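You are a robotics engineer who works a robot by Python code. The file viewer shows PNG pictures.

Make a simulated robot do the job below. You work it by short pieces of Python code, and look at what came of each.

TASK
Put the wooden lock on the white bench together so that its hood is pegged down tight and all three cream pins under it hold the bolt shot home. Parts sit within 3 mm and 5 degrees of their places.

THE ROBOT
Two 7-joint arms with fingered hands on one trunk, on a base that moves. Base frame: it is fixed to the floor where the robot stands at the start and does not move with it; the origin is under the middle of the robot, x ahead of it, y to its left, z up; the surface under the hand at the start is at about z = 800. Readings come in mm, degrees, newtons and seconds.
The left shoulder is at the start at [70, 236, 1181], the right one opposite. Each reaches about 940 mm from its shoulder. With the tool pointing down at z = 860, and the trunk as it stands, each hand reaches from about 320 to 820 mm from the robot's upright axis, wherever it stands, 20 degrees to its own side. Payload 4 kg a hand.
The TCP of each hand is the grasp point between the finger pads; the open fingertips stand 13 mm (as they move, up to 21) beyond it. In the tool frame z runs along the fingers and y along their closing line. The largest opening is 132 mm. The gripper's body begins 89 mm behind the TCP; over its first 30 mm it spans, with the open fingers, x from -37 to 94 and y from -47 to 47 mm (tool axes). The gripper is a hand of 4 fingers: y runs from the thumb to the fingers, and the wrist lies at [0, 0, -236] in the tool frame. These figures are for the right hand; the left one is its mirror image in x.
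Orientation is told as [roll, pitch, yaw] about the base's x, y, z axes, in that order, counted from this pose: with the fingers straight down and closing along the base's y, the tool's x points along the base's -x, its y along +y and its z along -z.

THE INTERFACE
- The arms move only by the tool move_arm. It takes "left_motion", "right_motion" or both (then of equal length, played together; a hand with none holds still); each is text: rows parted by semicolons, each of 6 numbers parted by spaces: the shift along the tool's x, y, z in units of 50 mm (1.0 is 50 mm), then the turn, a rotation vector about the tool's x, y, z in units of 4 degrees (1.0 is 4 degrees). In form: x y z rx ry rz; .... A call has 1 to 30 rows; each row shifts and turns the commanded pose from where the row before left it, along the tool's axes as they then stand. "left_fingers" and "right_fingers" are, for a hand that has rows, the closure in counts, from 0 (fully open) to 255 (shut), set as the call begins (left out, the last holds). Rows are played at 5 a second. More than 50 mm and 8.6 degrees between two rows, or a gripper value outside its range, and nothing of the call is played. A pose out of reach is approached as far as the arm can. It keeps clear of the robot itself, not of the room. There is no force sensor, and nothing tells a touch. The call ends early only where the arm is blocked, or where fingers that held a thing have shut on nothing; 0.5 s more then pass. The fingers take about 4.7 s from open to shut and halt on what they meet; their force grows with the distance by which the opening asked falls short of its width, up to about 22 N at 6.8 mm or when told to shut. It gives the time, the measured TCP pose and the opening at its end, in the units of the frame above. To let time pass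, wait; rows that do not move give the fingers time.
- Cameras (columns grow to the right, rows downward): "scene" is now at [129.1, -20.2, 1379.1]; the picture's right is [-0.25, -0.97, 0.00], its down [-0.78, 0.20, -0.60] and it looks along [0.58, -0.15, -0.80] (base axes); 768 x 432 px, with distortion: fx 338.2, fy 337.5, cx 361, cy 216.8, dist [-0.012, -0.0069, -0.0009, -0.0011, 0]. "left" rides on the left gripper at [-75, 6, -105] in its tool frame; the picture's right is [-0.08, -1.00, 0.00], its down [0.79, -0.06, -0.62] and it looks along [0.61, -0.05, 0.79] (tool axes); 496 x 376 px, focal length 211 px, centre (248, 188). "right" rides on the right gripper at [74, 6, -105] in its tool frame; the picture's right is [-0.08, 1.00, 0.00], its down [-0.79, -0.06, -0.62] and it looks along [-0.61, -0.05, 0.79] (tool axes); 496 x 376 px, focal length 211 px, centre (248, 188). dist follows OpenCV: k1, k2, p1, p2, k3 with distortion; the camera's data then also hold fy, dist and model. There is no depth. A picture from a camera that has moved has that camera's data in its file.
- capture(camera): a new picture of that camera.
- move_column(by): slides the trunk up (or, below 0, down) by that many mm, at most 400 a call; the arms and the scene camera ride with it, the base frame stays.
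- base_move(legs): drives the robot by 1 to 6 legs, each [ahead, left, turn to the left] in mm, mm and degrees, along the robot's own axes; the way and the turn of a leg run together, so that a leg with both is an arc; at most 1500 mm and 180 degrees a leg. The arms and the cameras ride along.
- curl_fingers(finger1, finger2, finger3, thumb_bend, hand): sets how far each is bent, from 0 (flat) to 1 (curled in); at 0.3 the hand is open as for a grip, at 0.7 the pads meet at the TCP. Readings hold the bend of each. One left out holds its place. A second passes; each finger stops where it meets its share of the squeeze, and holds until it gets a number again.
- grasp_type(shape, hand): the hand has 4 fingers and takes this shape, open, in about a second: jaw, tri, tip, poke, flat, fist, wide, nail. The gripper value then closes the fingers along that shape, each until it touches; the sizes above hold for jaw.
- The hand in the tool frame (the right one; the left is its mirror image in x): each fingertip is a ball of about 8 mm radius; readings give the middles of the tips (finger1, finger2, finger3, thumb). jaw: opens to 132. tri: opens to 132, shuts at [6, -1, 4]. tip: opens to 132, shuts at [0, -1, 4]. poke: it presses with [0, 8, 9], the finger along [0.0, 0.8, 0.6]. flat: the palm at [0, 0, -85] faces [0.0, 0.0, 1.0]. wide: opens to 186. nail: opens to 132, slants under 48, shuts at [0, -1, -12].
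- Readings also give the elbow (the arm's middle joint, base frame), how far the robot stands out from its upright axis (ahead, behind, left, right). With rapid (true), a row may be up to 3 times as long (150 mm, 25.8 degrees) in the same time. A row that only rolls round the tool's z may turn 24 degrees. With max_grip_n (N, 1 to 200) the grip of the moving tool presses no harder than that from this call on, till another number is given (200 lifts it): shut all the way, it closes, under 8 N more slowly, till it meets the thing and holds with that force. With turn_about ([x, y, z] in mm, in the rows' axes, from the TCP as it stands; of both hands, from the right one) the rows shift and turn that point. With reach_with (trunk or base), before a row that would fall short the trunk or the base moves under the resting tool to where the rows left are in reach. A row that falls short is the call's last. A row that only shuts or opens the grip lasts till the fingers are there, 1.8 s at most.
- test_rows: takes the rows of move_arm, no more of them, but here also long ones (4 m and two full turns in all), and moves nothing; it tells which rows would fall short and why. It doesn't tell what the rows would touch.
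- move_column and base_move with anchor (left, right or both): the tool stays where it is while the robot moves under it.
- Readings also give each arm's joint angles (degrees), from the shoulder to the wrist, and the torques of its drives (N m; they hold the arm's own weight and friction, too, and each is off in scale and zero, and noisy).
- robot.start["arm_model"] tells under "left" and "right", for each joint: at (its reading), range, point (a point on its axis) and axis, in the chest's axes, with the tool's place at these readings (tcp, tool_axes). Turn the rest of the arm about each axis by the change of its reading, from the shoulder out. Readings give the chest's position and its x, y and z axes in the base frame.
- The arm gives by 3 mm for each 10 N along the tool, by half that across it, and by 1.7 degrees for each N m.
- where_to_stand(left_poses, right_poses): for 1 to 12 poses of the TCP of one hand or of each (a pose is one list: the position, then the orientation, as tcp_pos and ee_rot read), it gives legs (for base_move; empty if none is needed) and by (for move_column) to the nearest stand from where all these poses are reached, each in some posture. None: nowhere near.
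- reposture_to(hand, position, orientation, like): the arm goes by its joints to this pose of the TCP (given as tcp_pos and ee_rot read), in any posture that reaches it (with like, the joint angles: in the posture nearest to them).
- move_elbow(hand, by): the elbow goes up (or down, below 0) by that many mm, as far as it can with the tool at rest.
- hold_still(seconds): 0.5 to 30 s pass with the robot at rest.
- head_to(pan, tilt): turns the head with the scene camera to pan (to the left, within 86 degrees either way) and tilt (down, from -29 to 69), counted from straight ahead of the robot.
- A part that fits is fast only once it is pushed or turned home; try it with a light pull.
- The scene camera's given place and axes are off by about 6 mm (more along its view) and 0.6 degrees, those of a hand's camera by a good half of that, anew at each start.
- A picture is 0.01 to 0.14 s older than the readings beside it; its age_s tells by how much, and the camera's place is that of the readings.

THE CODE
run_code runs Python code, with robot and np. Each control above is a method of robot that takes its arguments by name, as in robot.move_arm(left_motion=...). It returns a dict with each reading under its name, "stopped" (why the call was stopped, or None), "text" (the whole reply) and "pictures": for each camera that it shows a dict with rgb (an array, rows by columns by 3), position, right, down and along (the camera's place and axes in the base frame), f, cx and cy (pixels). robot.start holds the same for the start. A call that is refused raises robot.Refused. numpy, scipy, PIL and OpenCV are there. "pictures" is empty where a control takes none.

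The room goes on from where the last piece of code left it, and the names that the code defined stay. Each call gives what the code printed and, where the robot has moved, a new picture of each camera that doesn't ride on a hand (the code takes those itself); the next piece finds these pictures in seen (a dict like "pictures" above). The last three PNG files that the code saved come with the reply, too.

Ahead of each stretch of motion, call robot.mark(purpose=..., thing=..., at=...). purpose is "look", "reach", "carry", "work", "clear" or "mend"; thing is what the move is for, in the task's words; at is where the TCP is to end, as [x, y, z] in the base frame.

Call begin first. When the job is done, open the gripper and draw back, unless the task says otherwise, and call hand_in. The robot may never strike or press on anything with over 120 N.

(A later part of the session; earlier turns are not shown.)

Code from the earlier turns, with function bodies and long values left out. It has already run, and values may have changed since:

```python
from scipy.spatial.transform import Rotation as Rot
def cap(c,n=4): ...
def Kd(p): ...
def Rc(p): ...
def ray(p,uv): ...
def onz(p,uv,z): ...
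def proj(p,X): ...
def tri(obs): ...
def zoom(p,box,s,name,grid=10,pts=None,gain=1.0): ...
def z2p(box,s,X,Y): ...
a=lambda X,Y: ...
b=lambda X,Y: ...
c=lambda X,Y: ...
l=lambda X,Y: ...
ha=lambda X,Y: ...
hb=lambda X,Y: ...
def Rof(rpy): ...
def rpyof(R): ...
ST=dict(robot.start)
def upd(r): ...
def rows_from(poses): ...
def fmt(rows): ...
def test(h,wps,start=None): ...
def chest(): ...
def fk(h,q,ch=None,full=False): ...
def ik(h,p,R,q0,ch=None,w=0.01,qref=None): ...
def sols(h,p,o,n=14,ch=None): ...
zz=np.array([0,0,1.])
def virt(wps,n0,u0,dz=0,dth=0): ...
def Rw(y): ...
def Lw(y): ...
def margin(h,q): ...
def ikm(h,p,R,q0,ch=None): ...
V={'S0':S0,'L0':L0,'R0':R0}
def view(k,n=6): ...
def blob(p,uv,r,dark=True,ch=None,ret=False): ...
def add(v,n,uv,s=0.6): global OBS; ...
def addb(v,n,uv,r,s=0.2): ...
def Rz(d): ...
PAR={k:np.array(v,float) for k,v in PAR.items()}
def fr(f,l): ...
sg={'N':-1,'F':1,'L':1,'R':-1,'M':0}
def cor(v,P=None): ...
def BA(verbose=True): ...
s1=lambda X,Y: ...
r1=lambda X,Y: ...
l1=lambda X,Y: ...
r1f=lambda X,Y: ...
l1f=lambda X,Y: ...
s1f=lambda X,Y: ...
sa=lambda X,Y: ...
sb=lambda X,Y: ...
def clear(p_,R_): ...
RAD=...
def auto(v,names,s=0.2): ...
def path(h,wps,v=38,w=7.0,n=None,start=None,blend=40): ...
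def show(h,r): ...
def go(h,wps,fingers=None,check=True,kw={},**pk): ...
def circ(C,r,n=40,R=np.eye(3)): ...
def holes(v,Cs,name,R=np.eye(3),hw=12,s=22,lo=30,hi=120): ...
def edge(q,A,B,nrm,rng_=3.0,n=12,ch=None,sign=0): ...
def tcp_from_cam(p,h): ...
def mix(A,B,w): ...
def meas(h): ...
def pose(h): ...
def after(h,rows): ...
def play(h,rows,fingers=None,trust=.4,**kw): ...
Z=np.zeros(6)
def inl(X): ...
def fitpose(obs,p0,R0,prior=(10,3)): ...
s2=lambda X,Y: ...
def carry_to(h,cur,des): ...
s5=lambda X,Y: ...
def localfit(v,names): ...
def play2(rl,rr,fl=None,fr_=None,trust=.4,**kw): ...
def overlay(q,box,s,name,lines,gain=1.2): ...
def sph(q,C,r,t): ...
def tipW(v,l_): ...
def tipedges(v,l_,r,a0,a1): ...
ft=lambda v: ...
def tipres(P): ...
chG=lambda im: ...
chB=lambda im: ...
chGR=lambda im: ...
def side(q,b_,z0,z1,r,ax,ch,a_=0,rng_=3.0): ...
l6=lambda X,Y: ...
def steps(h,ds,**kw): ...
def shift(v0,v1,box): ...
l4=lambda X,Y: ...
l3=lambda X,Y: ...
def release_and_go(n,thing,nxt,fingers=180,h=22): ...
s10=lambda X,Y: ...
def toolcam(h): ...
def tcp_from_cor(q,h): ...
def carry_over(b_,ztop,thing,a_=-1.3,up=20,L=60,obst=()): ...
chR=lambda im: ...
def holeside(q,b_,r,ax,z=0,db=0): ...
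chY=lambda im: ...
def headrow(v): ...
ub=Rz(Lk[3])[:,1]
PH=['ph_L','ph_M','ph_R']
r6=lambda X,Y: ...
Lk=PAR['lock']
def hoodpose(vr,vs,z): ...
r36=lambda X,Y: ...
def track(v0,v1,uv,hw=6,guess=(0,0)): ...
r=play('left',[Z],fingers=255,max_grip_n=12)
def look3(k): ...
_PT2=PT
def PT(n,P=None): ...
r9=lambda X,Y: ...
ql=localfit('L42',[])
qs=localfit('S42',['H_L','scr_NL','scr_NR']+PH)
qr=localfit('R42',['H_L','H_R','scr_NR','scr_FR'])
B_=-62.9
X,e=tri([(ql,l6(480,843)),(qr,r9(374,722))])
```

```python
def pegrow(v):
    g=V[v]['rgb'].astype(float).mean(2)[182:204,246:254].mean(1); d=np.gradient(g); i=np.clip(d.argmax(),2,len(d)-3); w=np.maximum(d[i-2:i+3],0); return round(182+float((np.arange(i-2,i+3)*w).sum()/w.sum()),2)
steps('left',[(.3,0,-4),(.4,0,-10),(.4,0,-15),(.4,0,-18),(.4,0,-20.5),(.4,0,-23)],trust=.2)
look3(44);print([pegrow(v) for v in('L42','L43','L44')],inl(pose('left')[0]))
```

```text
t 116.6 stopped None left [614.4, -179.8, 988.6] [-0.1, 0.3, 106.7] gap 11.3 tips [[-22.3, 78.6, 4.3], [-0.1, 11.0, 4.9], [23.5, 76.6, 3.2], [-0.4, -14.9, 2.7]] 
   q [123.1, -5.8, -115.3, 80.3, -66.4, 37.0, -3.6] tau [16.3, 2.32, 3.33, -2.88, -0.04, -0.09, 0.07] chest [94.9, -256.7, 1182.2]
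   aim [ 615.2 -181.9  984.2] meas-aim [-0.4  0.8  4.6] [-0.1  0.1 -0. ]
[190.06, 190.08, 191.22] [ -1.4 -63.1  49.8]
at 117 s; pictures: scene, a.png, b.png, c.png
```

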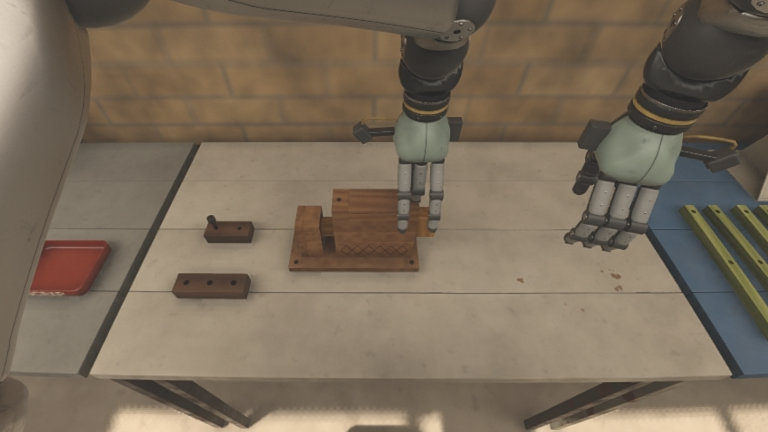

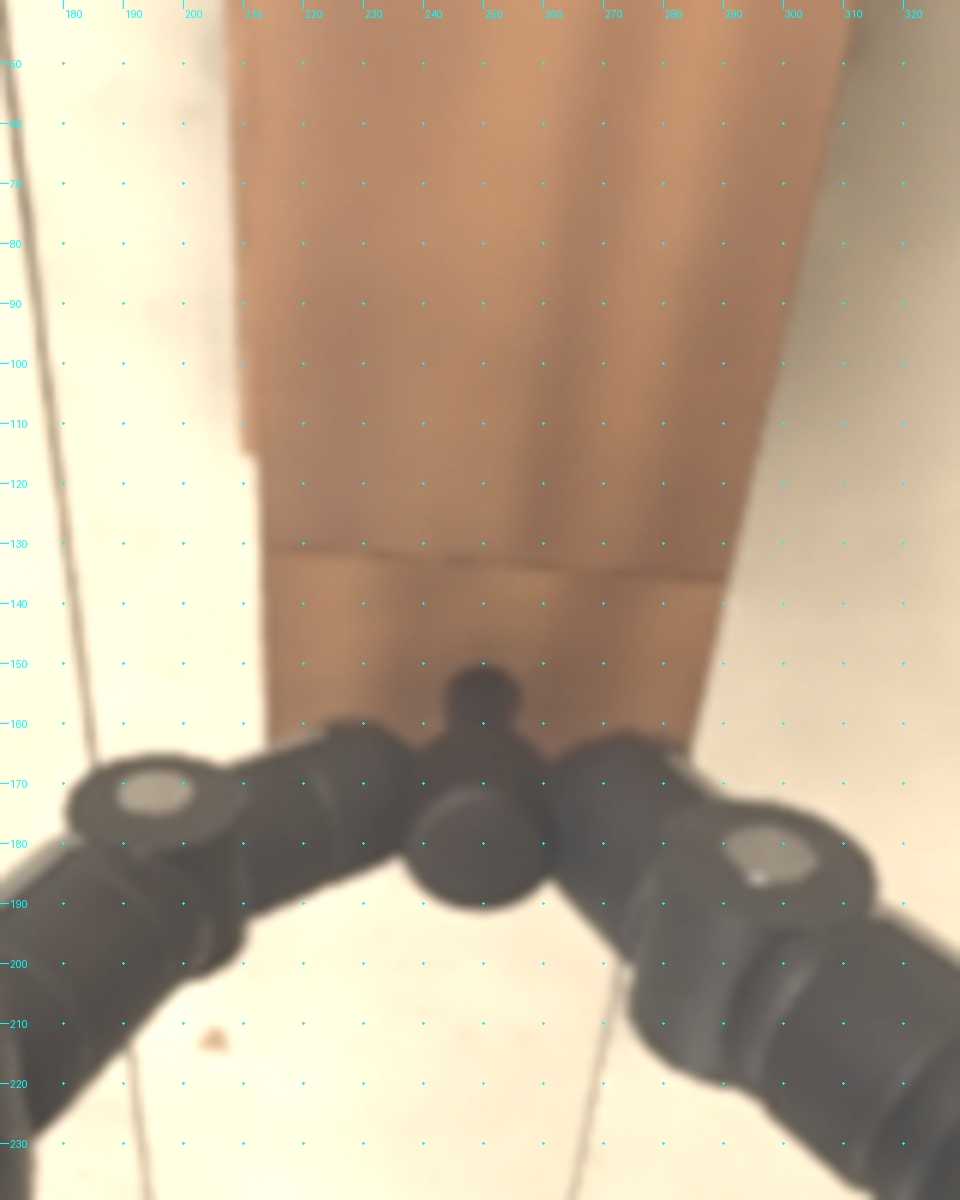

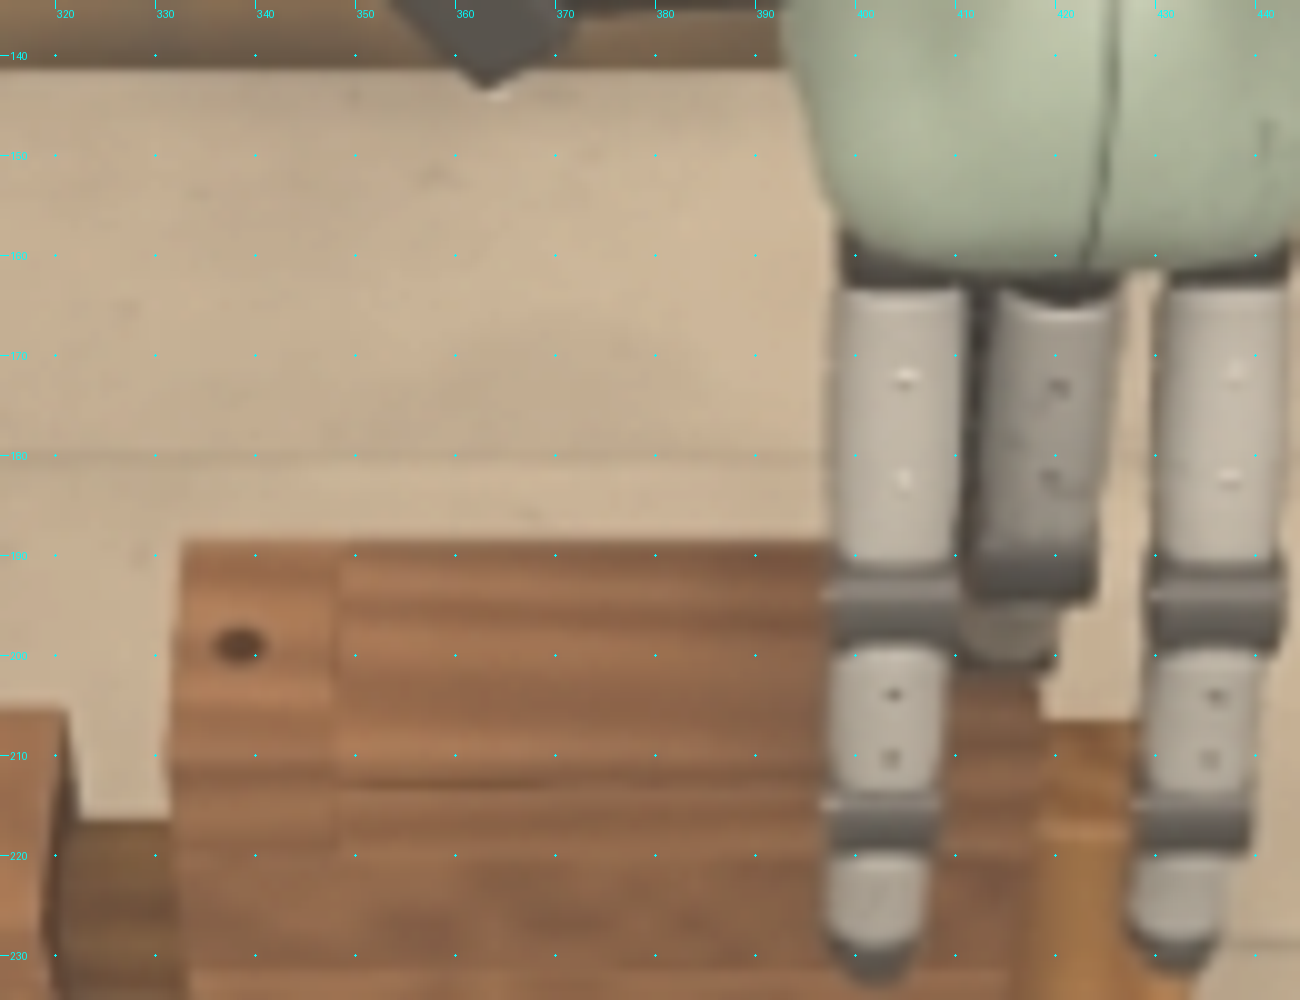

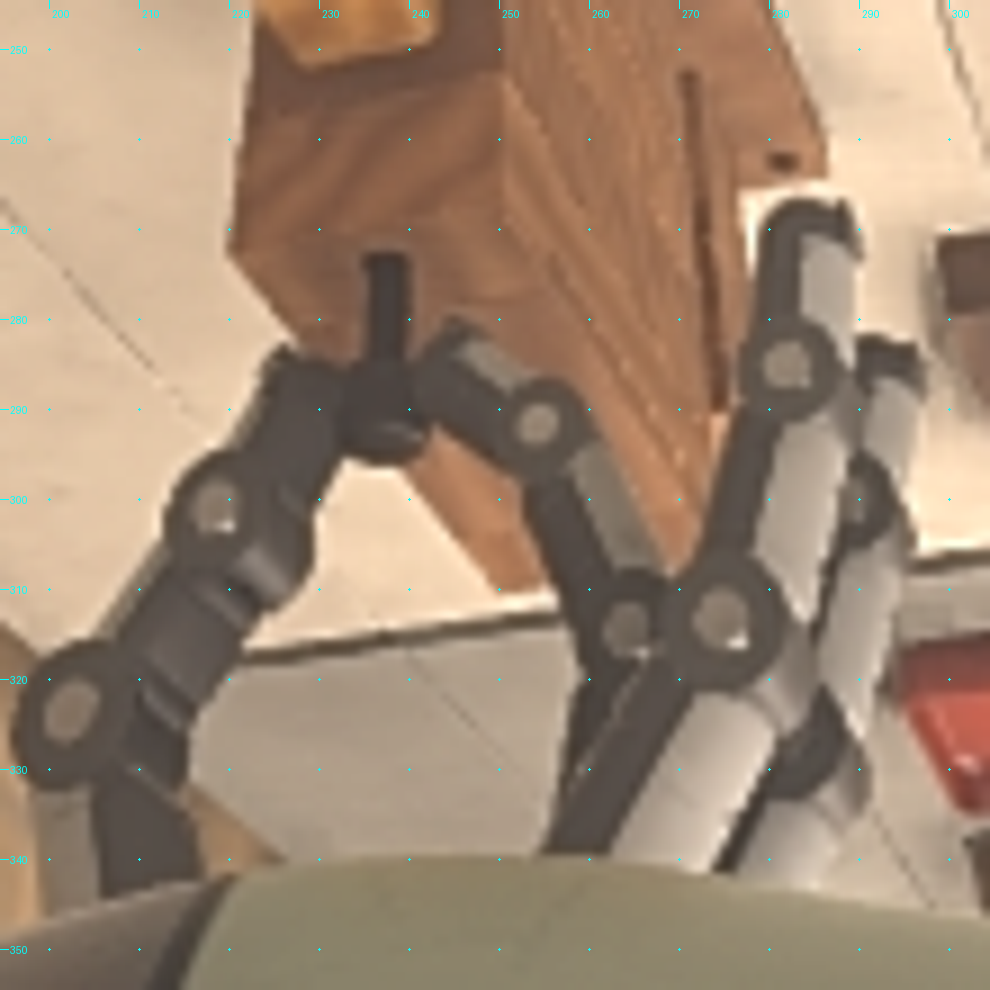

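```python
qr4=localfit('R44',['H_L','scr_NR','scr_FR','scr_NL']);qr2=localfit('R42',['H_L','scr_NR','scr_FR','scr_NL']);qr3=localfit('R43',['H_L','scr_NR','scr_FR','scr_NL'])
def topz(q,b_,z):
    d=fr(Lk,[0,b_,z])-q['position'];d[2]=0;d/=np.linalg.norm(d);s=np.cross(zz,d);C=fr(Lk,[0,b_,z])+7*d
    return z+edge(q,C-1.5*s,C+1.5*s,zz,5,n=4,ch=chR,sign=1)
def tipz(q,b_,z):
    d=fr(Lk,[0,b_,z])-q['position'];d[2]=0;d/=np.linalg.norm(d);s=np.cross(zz,d);C=fr(Lk,[0,b_,z])-2.7*d
    return z+edge(q,C-.5*s,C+.5*s,zz,4,n=3,ch=chR,sign=-1)
print('42',topz(qr2,B_+.6,97),tipz(qr2,B_+.6,41),'43',topz(qr3,B_,74),'44',topz(qr4,B_,56))
print('R a',side(qr4,B_,27,31,4,'a',chR,rng_=2.6),side(qr4,B_,34,41,4,'a',chR,rng_=2.6),'43',side(qr3,B_,27,31,4,'a',chR,rng_=2.6),side(qr3,B_,50,58,4,'a',chR,rng_=2.6))
qs=localfit('S44',['scr_NL','scr_NR']+PH);print('hood L hole',np.round(inl(onz(qs,blob(qs,proj(qs,PT('H_L'))[0],2.4),Lk[2]+26.3)),2))
add('L44','H_R',l6(483,698),.3);ql=localfit('L44',[]);T=tcp_from_cor(ql,'left');print('tcp',inl(T[0]),'head',[inl(onz(ql,l6(480,849),Lk[2]+z)) for z in(55,56,57,58)])
def wrench(h,tau,tau0,q):
    q=np.array(q,float);J=np.zeros((6,7));P0,R0_=fk(h,q)
    for i in range(7):
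        d=q.copy();d[i]+=.1;P1,R1_=fk(h,d);J[:3,i]=(P1-P0)/1000/np.radians(.1);J[3:,i]=Rot.from_matrix(R1_@R0_.T).as_rotvec()/np.radians(.1)
    w=1/np.array([.6,.6,.25,.25,.08,.06,.06]);F=np.linalg.lstsq(J[:3].T*w[:,None],(np.array(tau)-tau0)*w,rcond=None)[0]
    return F@Rz(Lk[3])
tau0=np.array([21.8,4.6,5.65,-4.25,.06,-.04,.07])
print('force on peg',wrench('left',ST['left_joint torques'],tau0,ST['left_joint angles']))
zoom(V['L44'],(225,140,275,200),18,'a.png',grid=5,gain=2.2);zoom(V['R44'],(215,240,260,300),18,'b.png',grid=5,gain=1.8)
```

```text
blob far R44 H_L [260.3 305.4] [258.3 305.5]
  localfit R44 [0.24, -0.28, -0.2, 0.05, -0.02, -0.06] maxres 9.3
  localfit R42 [-0.07, -0.35, 1.18, 0.11, -0.03, 0.06] maxres 2.5
  localfit R43 [0.19, -0.35, -0.37, 0.04, -0.01, -0.06] maxres 5.4
42 99.72 41.44 43 77.43 44 60.05
R a (-0.69, 8.1) (-1.19, 8.3) 43 (-0.6, 8.3) (-1.35, 8.4)
  localfit S44 [0.03, -0.01, -0.07, -0.0, 0.0, 0.01] maxres 0.4
hood L hole [ 0.  62.8 26.3]
  localfit L44 [-0.17, -0.7, -0.09, 0.03, -0.01, -0.0] maxres 1.3
tcp [ -1.7 -63.1  53.4] head [array([ -0.3, -63.8,  55. ]), array([ -0.4, -63.1,  56. ]), array([ -0.4, -62.4,  57. ]), array([ -0.5, -61.6,  58. ])]
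force on peg [  0.3   0.2 -10. ]
at 117 s; pictures: a.png, b.png
```

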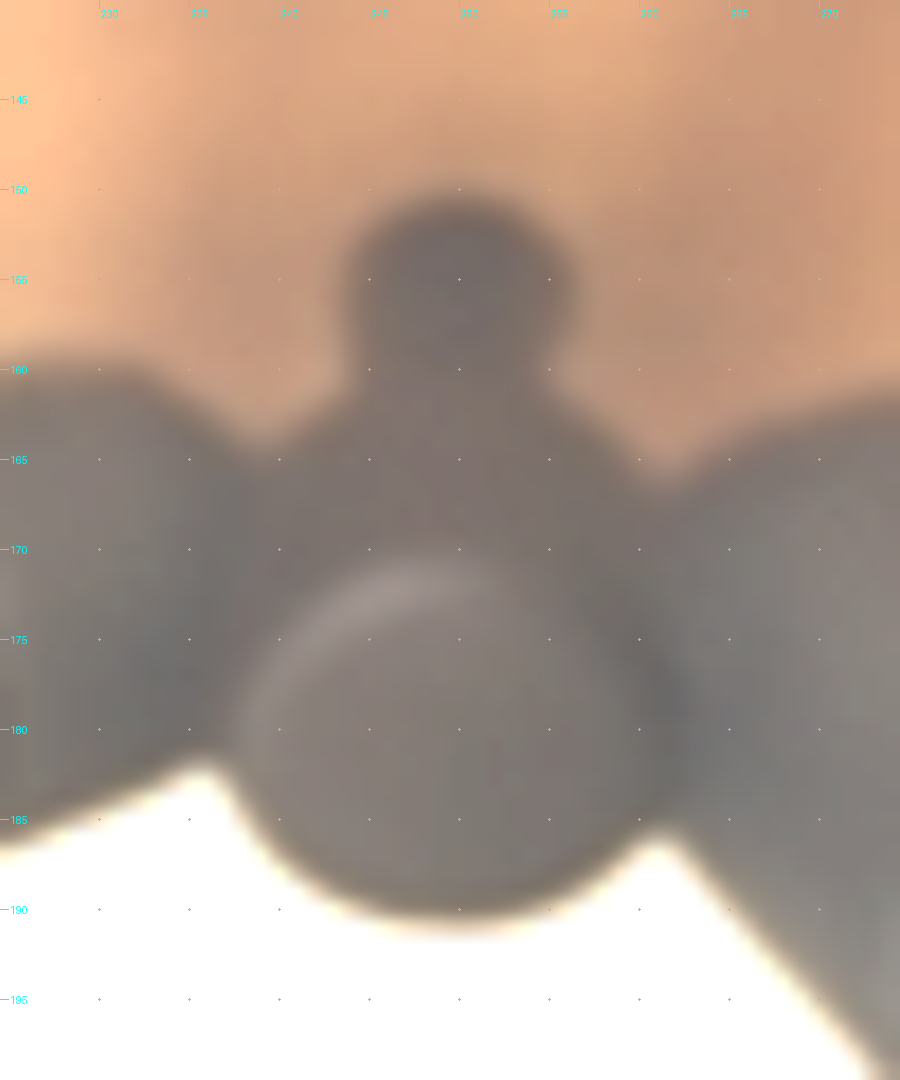

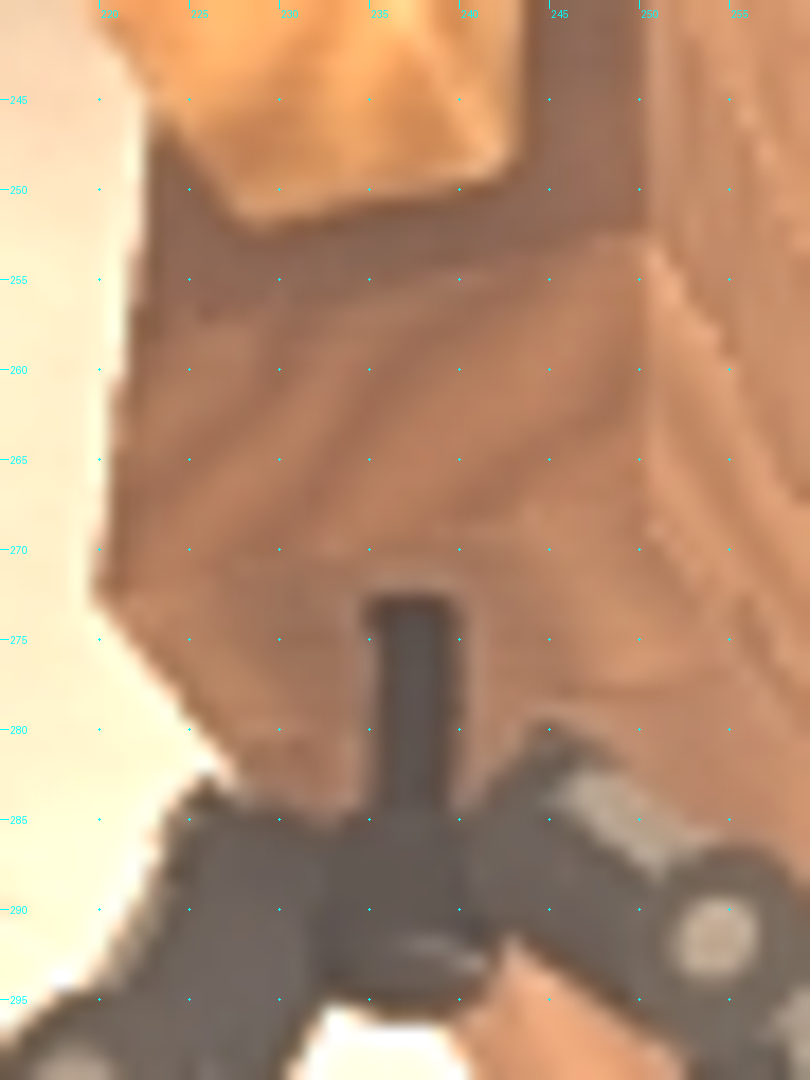

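```python
robot.mark(purpose='work',thing='first peg',at=fr(Lk,[-1.7,-63.1,42]).tolist())
CMD=48.9+.6
steps('left',[(0,0,0),(.1,0,0),(.2,0,-1),(.2,0,-2),(.2,0,-3),(.2,0,-4)],fingers=255,max_grip_n=22,trust=0)
look3(45)
def status(k):
    q=dict(cor('R42'));q['rgb']=V['R%d'%k]['rgb'];m=inl(meas('left')[0])
    print('tcp',m,'pegrow',pegrow('L%d'%k),'force',wrench('left',ST['left_joint torques'],tau0,ST['left_joint angles']));return q,m
q,m=status(45);print(topz(q,B_,m[2]+6))
q['rgb']=V['R44']['rgb'];print(topz(q,B_,59))
```

```text
t 118.0 stopped None left [613.6, -181.5, 987.3] [-0.1, 0.3, 106.8] gap 12.2 tips [[-22.5, 77.8, 3.1], [-0.1, 11.0, 4.9], [23.1, 78.0, 3.2], [0.0, -14.4, 2.1]] 
   q [122.9, -5.9, -115.4, 80.3, -66.2, 36.7, -3.5] tau [14.97, 2.74, 2.57, -1.85, -0.01, -0.16, 0.08] chest [94.5, -256.8, 1182.3]
   aim [ 615.4 -181.7  981.1] meas-aim [-1.   0.1  5.9] [-0.1  0.2  0.1]
tcp [ -2.1 -62.7  51.7] pegrow 192.13 force [  0.6   0.1 -13.8]
57.45652509889339
58.9
at 118 s; pictures: scene, a.png, b.png, c.png
```

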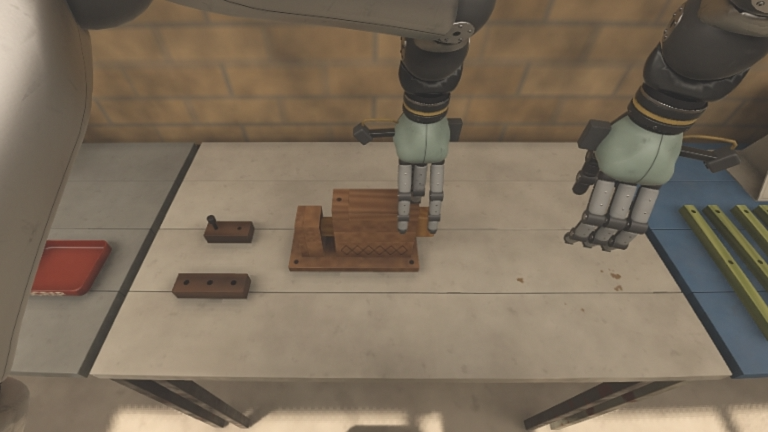

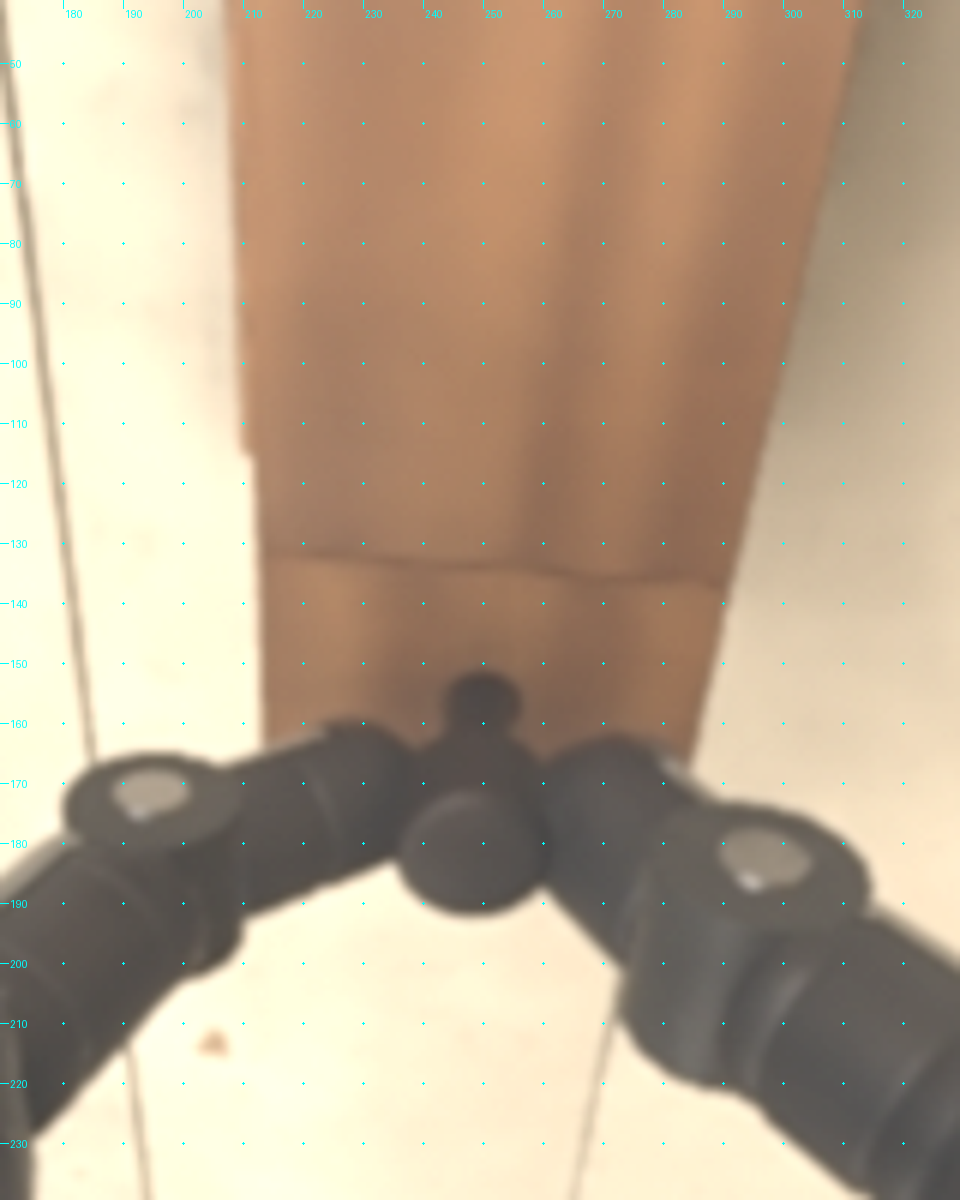

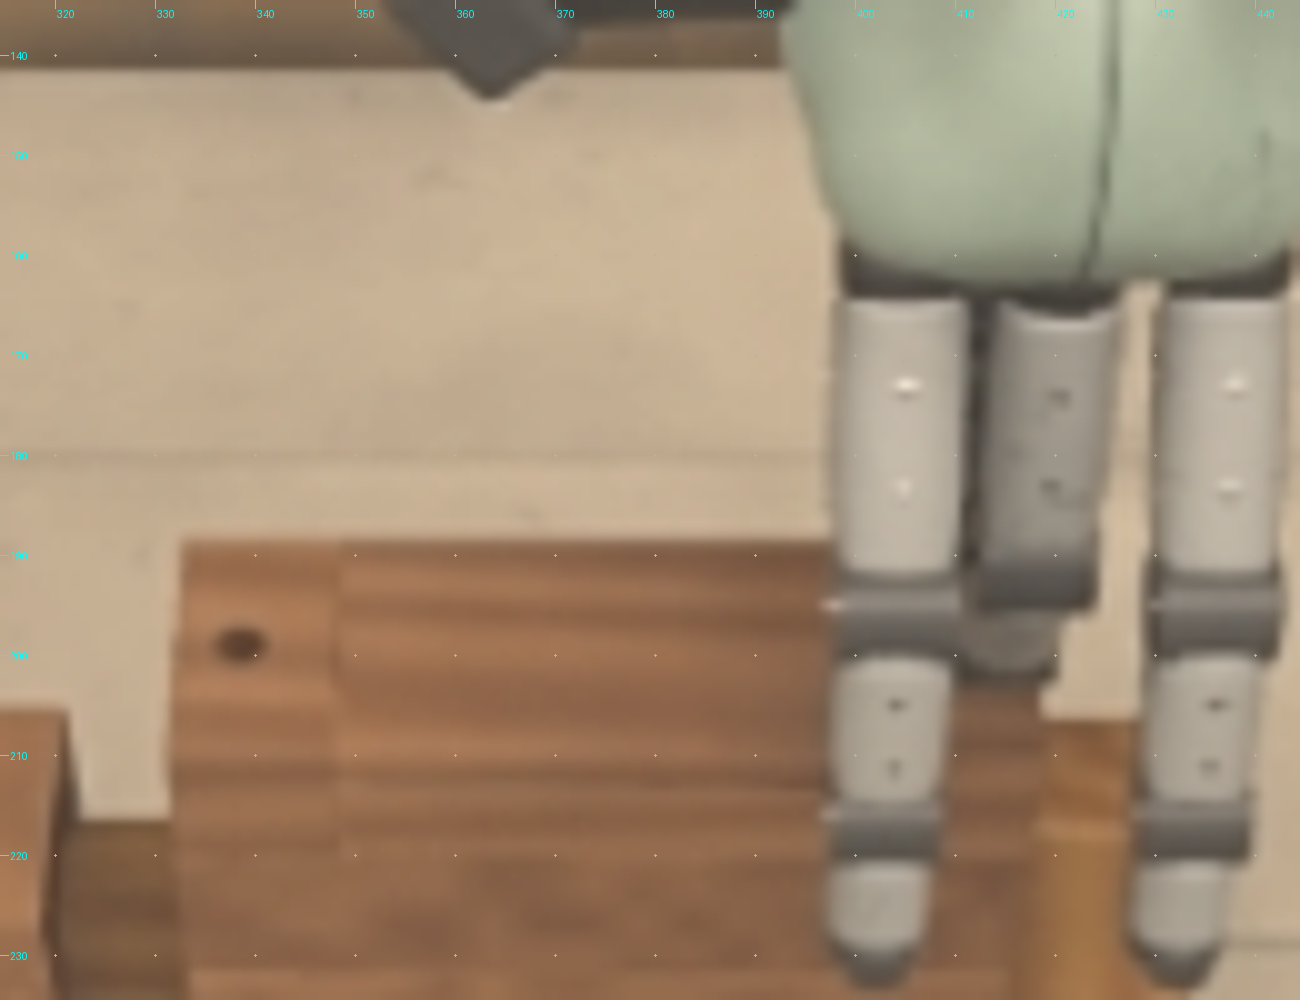

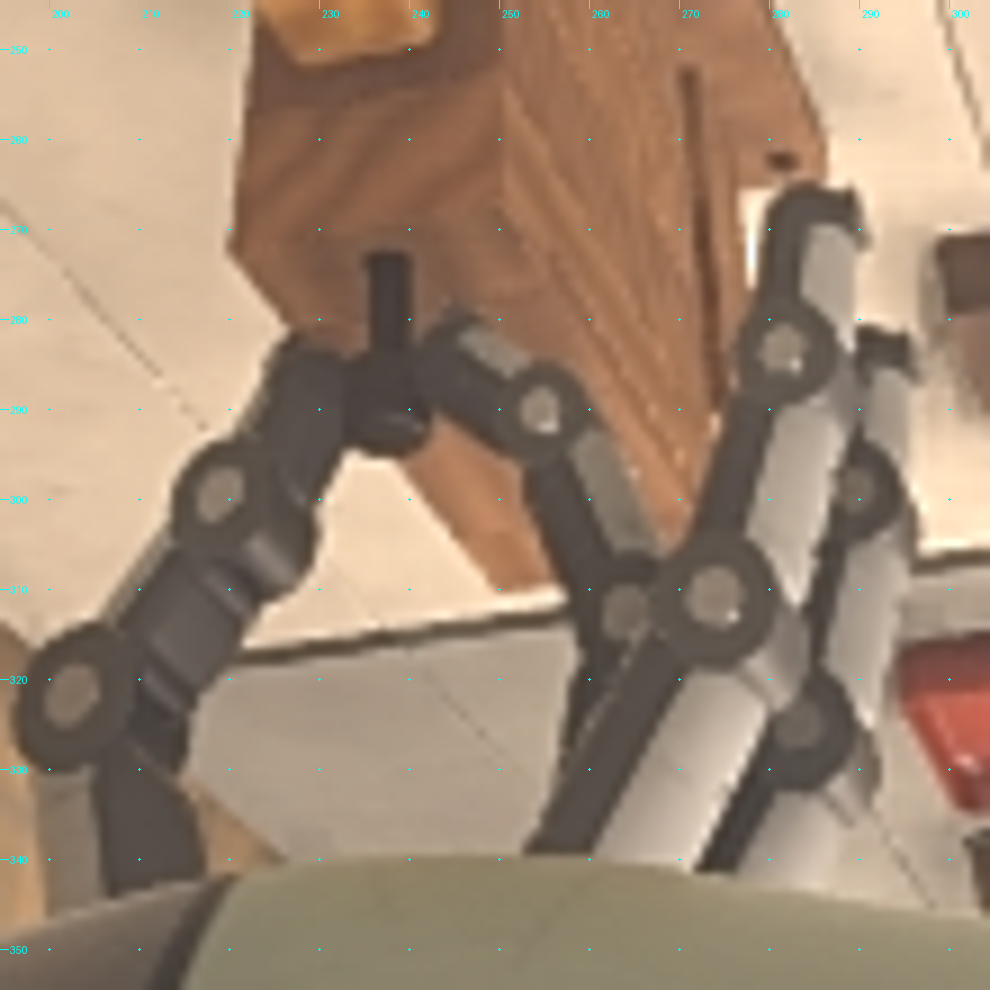

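```python
steps('left',[(.4,0,-1),(.8,0,-2),(.9,0,-3)],trust=0)
look3(46);q,m=status(46);print(topz(q,B_,m[2]+6))
```

```text
t 118.8 stopped None left [615.6, -179.7, 981.6] [0.0, 0.3, 106.7] gap 12.2 tips [[-22.5, 77.8, 3.1], [-0.1, 11.0, 4.9], [23.1, 78.0, 3.2], [0.0, -14.4, 2.1]] 
   q [122.3, -5.9, -115.7, 80.2, -66.0, 36.4, -3.6] tau [17.0, 3.12, 2.78, -3.33, -0.1, -0.38, 0.03] chest [94.6, -256.9, 1182.2]
   aim [ 616.2 -181.5  978.1] meas-aim [-0.9  0.9  3.2] [-0.   0.1  0. ]
tcp [ -0.9 -61.9  46.1] pegrow 191.99 force [ 1.6  0.6 -9.9]
54.304140574142906
at 119 s; pictures: scene, a.png, b.png, c.png
```

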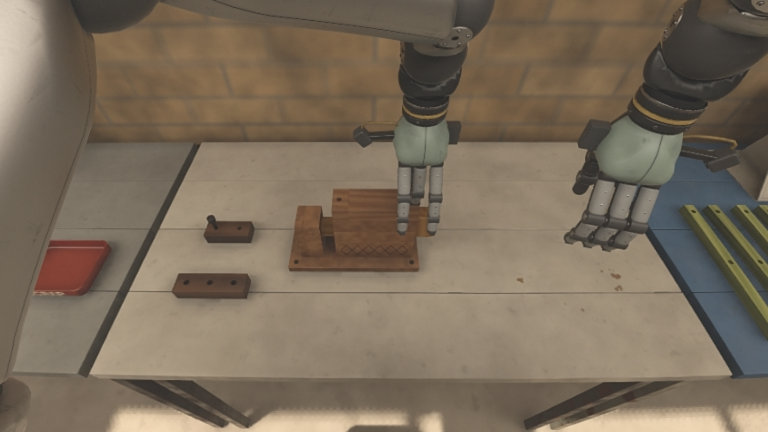

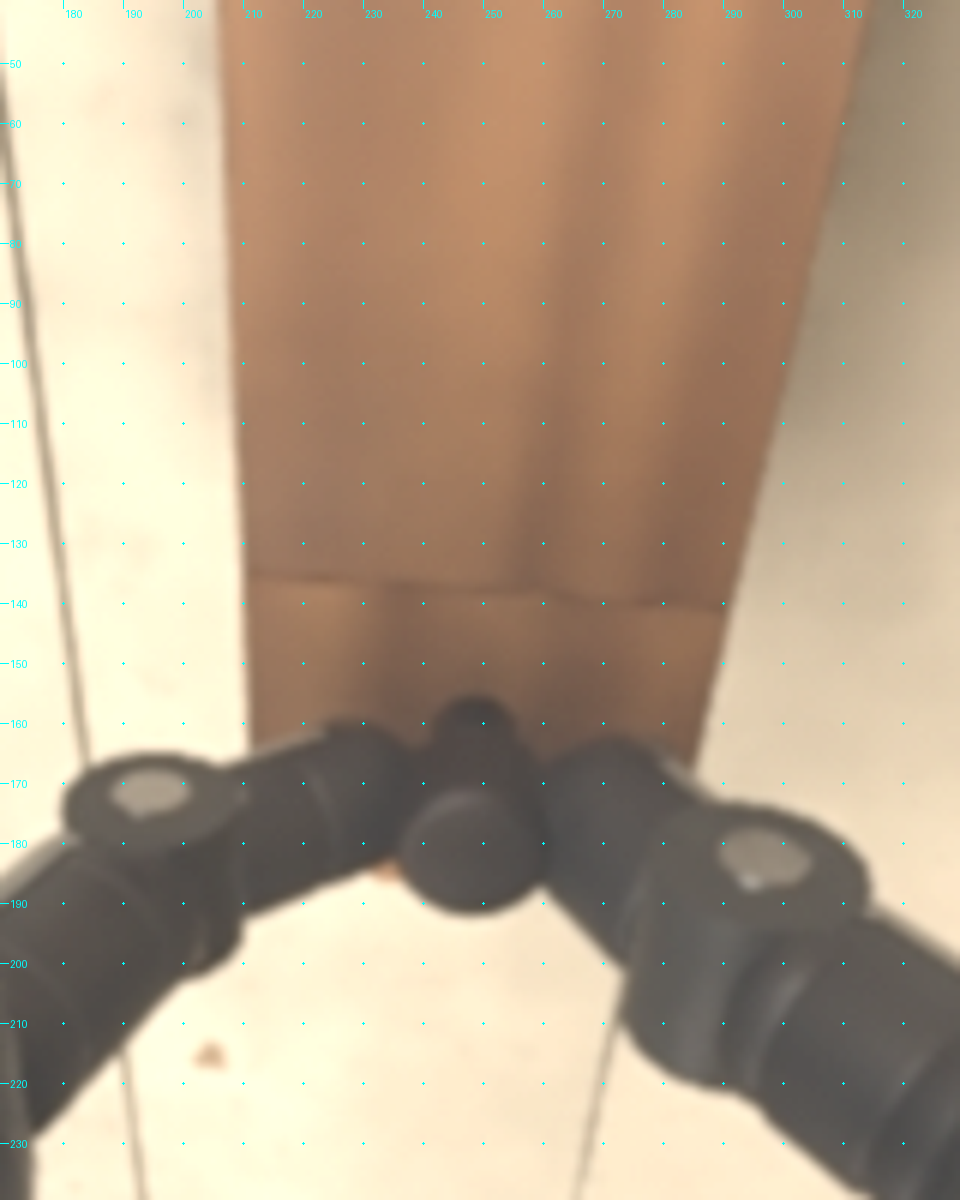

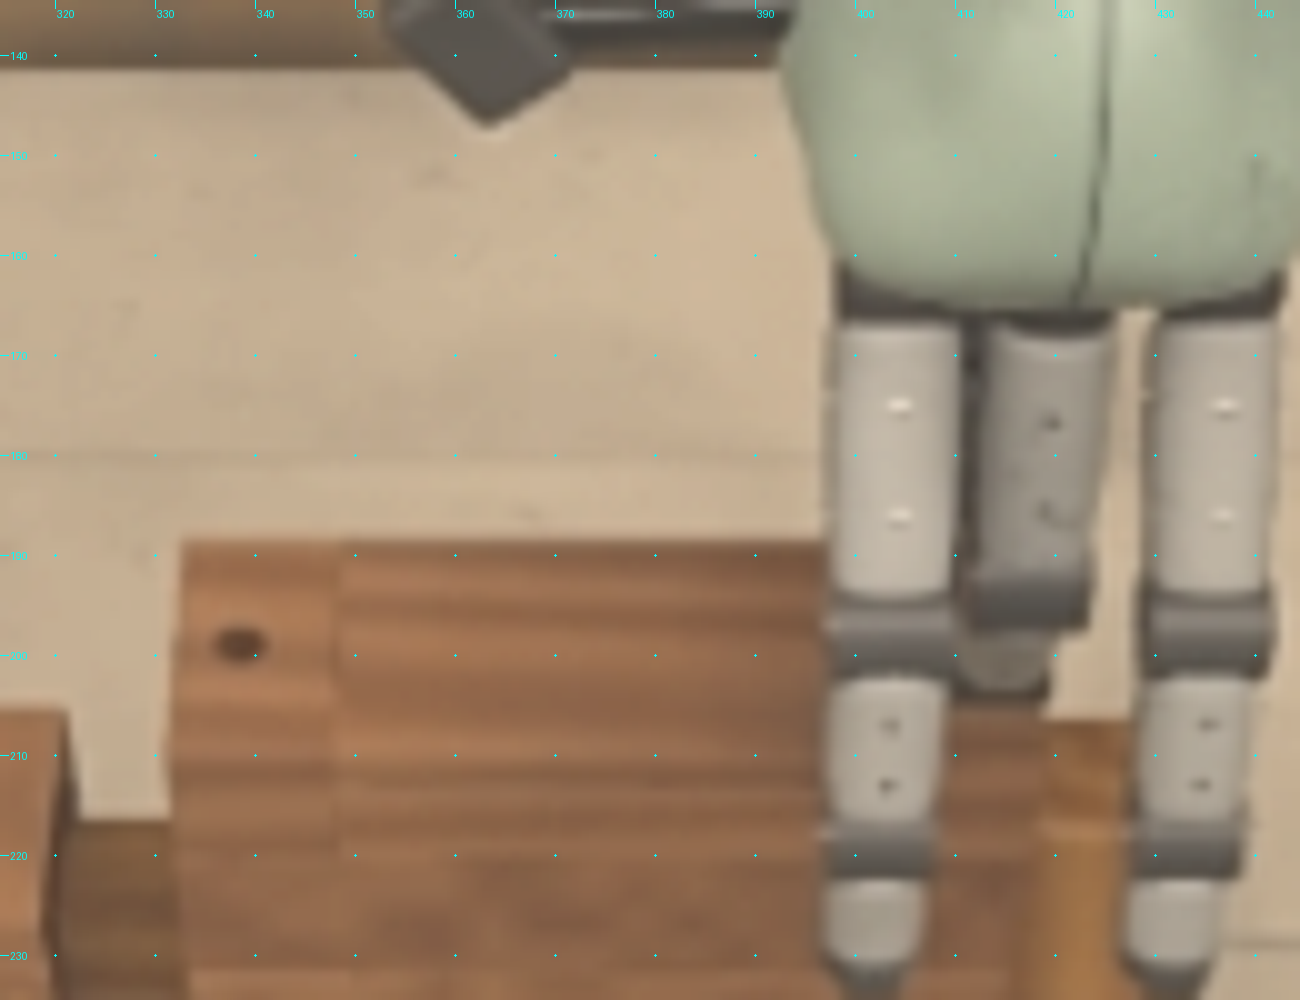

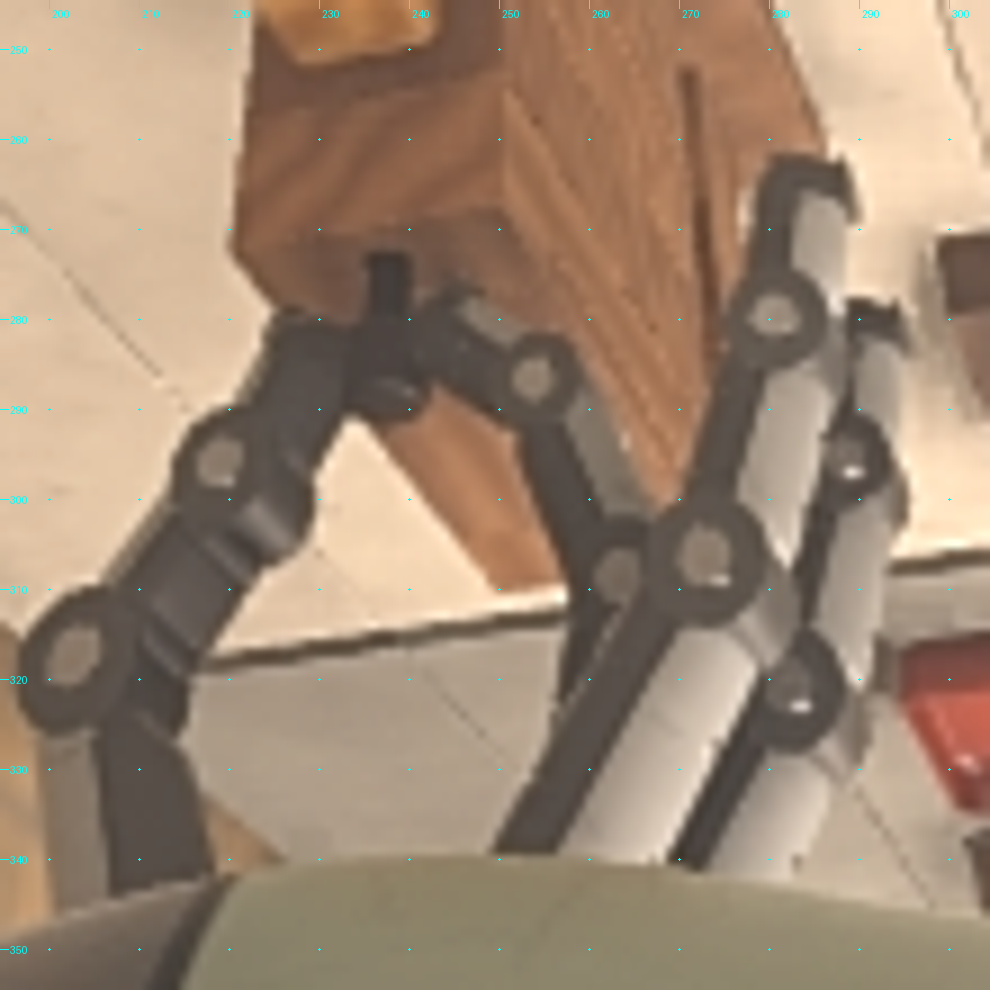

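```python
steps('left',[(-.1,-.2,-2),(-.2,-.3,-4),(-.2,-.3,-5.5)],trust=0)
look3(47);q,m=status(47)
p,R=pose('left')
robot.mark(purpose='reach',thing='first peg head',at=fr(Lk,[-27.7,B_,62]).tolist())
d0=m[2]-inl(p)[2];print(d0)
r0=rows_from([(p,R),(p+d0*.6*zz,R),(p+d0*zz,R)])+[Z]*3
tp=fr(Lk,[-27.2,inl(p)[1],62.5])
rows=r0+path('left',[(np.r_[p[:2],tp[2]+1],R),(tp,R)],start=(p+d0*zz,R),v=12,blend=6)
print(robot.test_rows(left_motion=fmt(rows))['text'])
play('left',rows,fingers=184)
look3(48)
```

```text
t 119.9 stopped None left [615.4, -181.7, 977.2] [0.0, 0.3, 106.7] gap 12.2 tips [[-22.5, 77.8, 3.1], [-0.1, 11.0, 4.9], [23.1, 78.0, 3.2], [0.0, -14.4, 2.1]] 
   q [121.8, -6.0, -115.7, 80.4, -65.7, 35.7, -3.2] tau [16.74, 2.59, 3.3, -3.03, 0.03, -0.23, 0.08] chest [94.7, -256.7, 1182.2]
   aim [ 616.1 -181.8  972.6] meas-aim [-0.7 -0.8  3.6] [ 0.   0.2 -0.1]
tcp [ -1.4 -63.9  40.9] pegrow 191.99 force [ 0.9 -0.  -9.9]
3.589439213070591
every row is in reach
left fingertips at the last pose, as now bent (base frame): [[509.0, -189.0, 994.0], [579.0, -192.0, 992.0], [522.0, -233.0, 994.0], [603.0, -185.0, 995.0]]
t 122.5 stopped None left [590.3, -188.3, 997.3] [-0.1, 0.4, 106.6] gap 37.3 tips [[-22.9, 100.1, -9.2], [0.1, 27.6, 5.6], [22.3, 102.3, -12.3], [0.6, -27.7, 3.9]] 
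   q [125.1, -4.1, -112.9, 86.2, -66.3, 36.3, 0.8] tau [20.56, 4.69, 5.92, -4.42, -0.01, 0.0, 0.05] chest [95.3, -257.1, 1181.4]
   aim [ 590.5 -189.5  997.8] meas-aim [ 0.5  0.6 -0.3] [-0.1  0.1 -0.1]
at 122 s; pictures: scene, a.png, b.png, c.png
```

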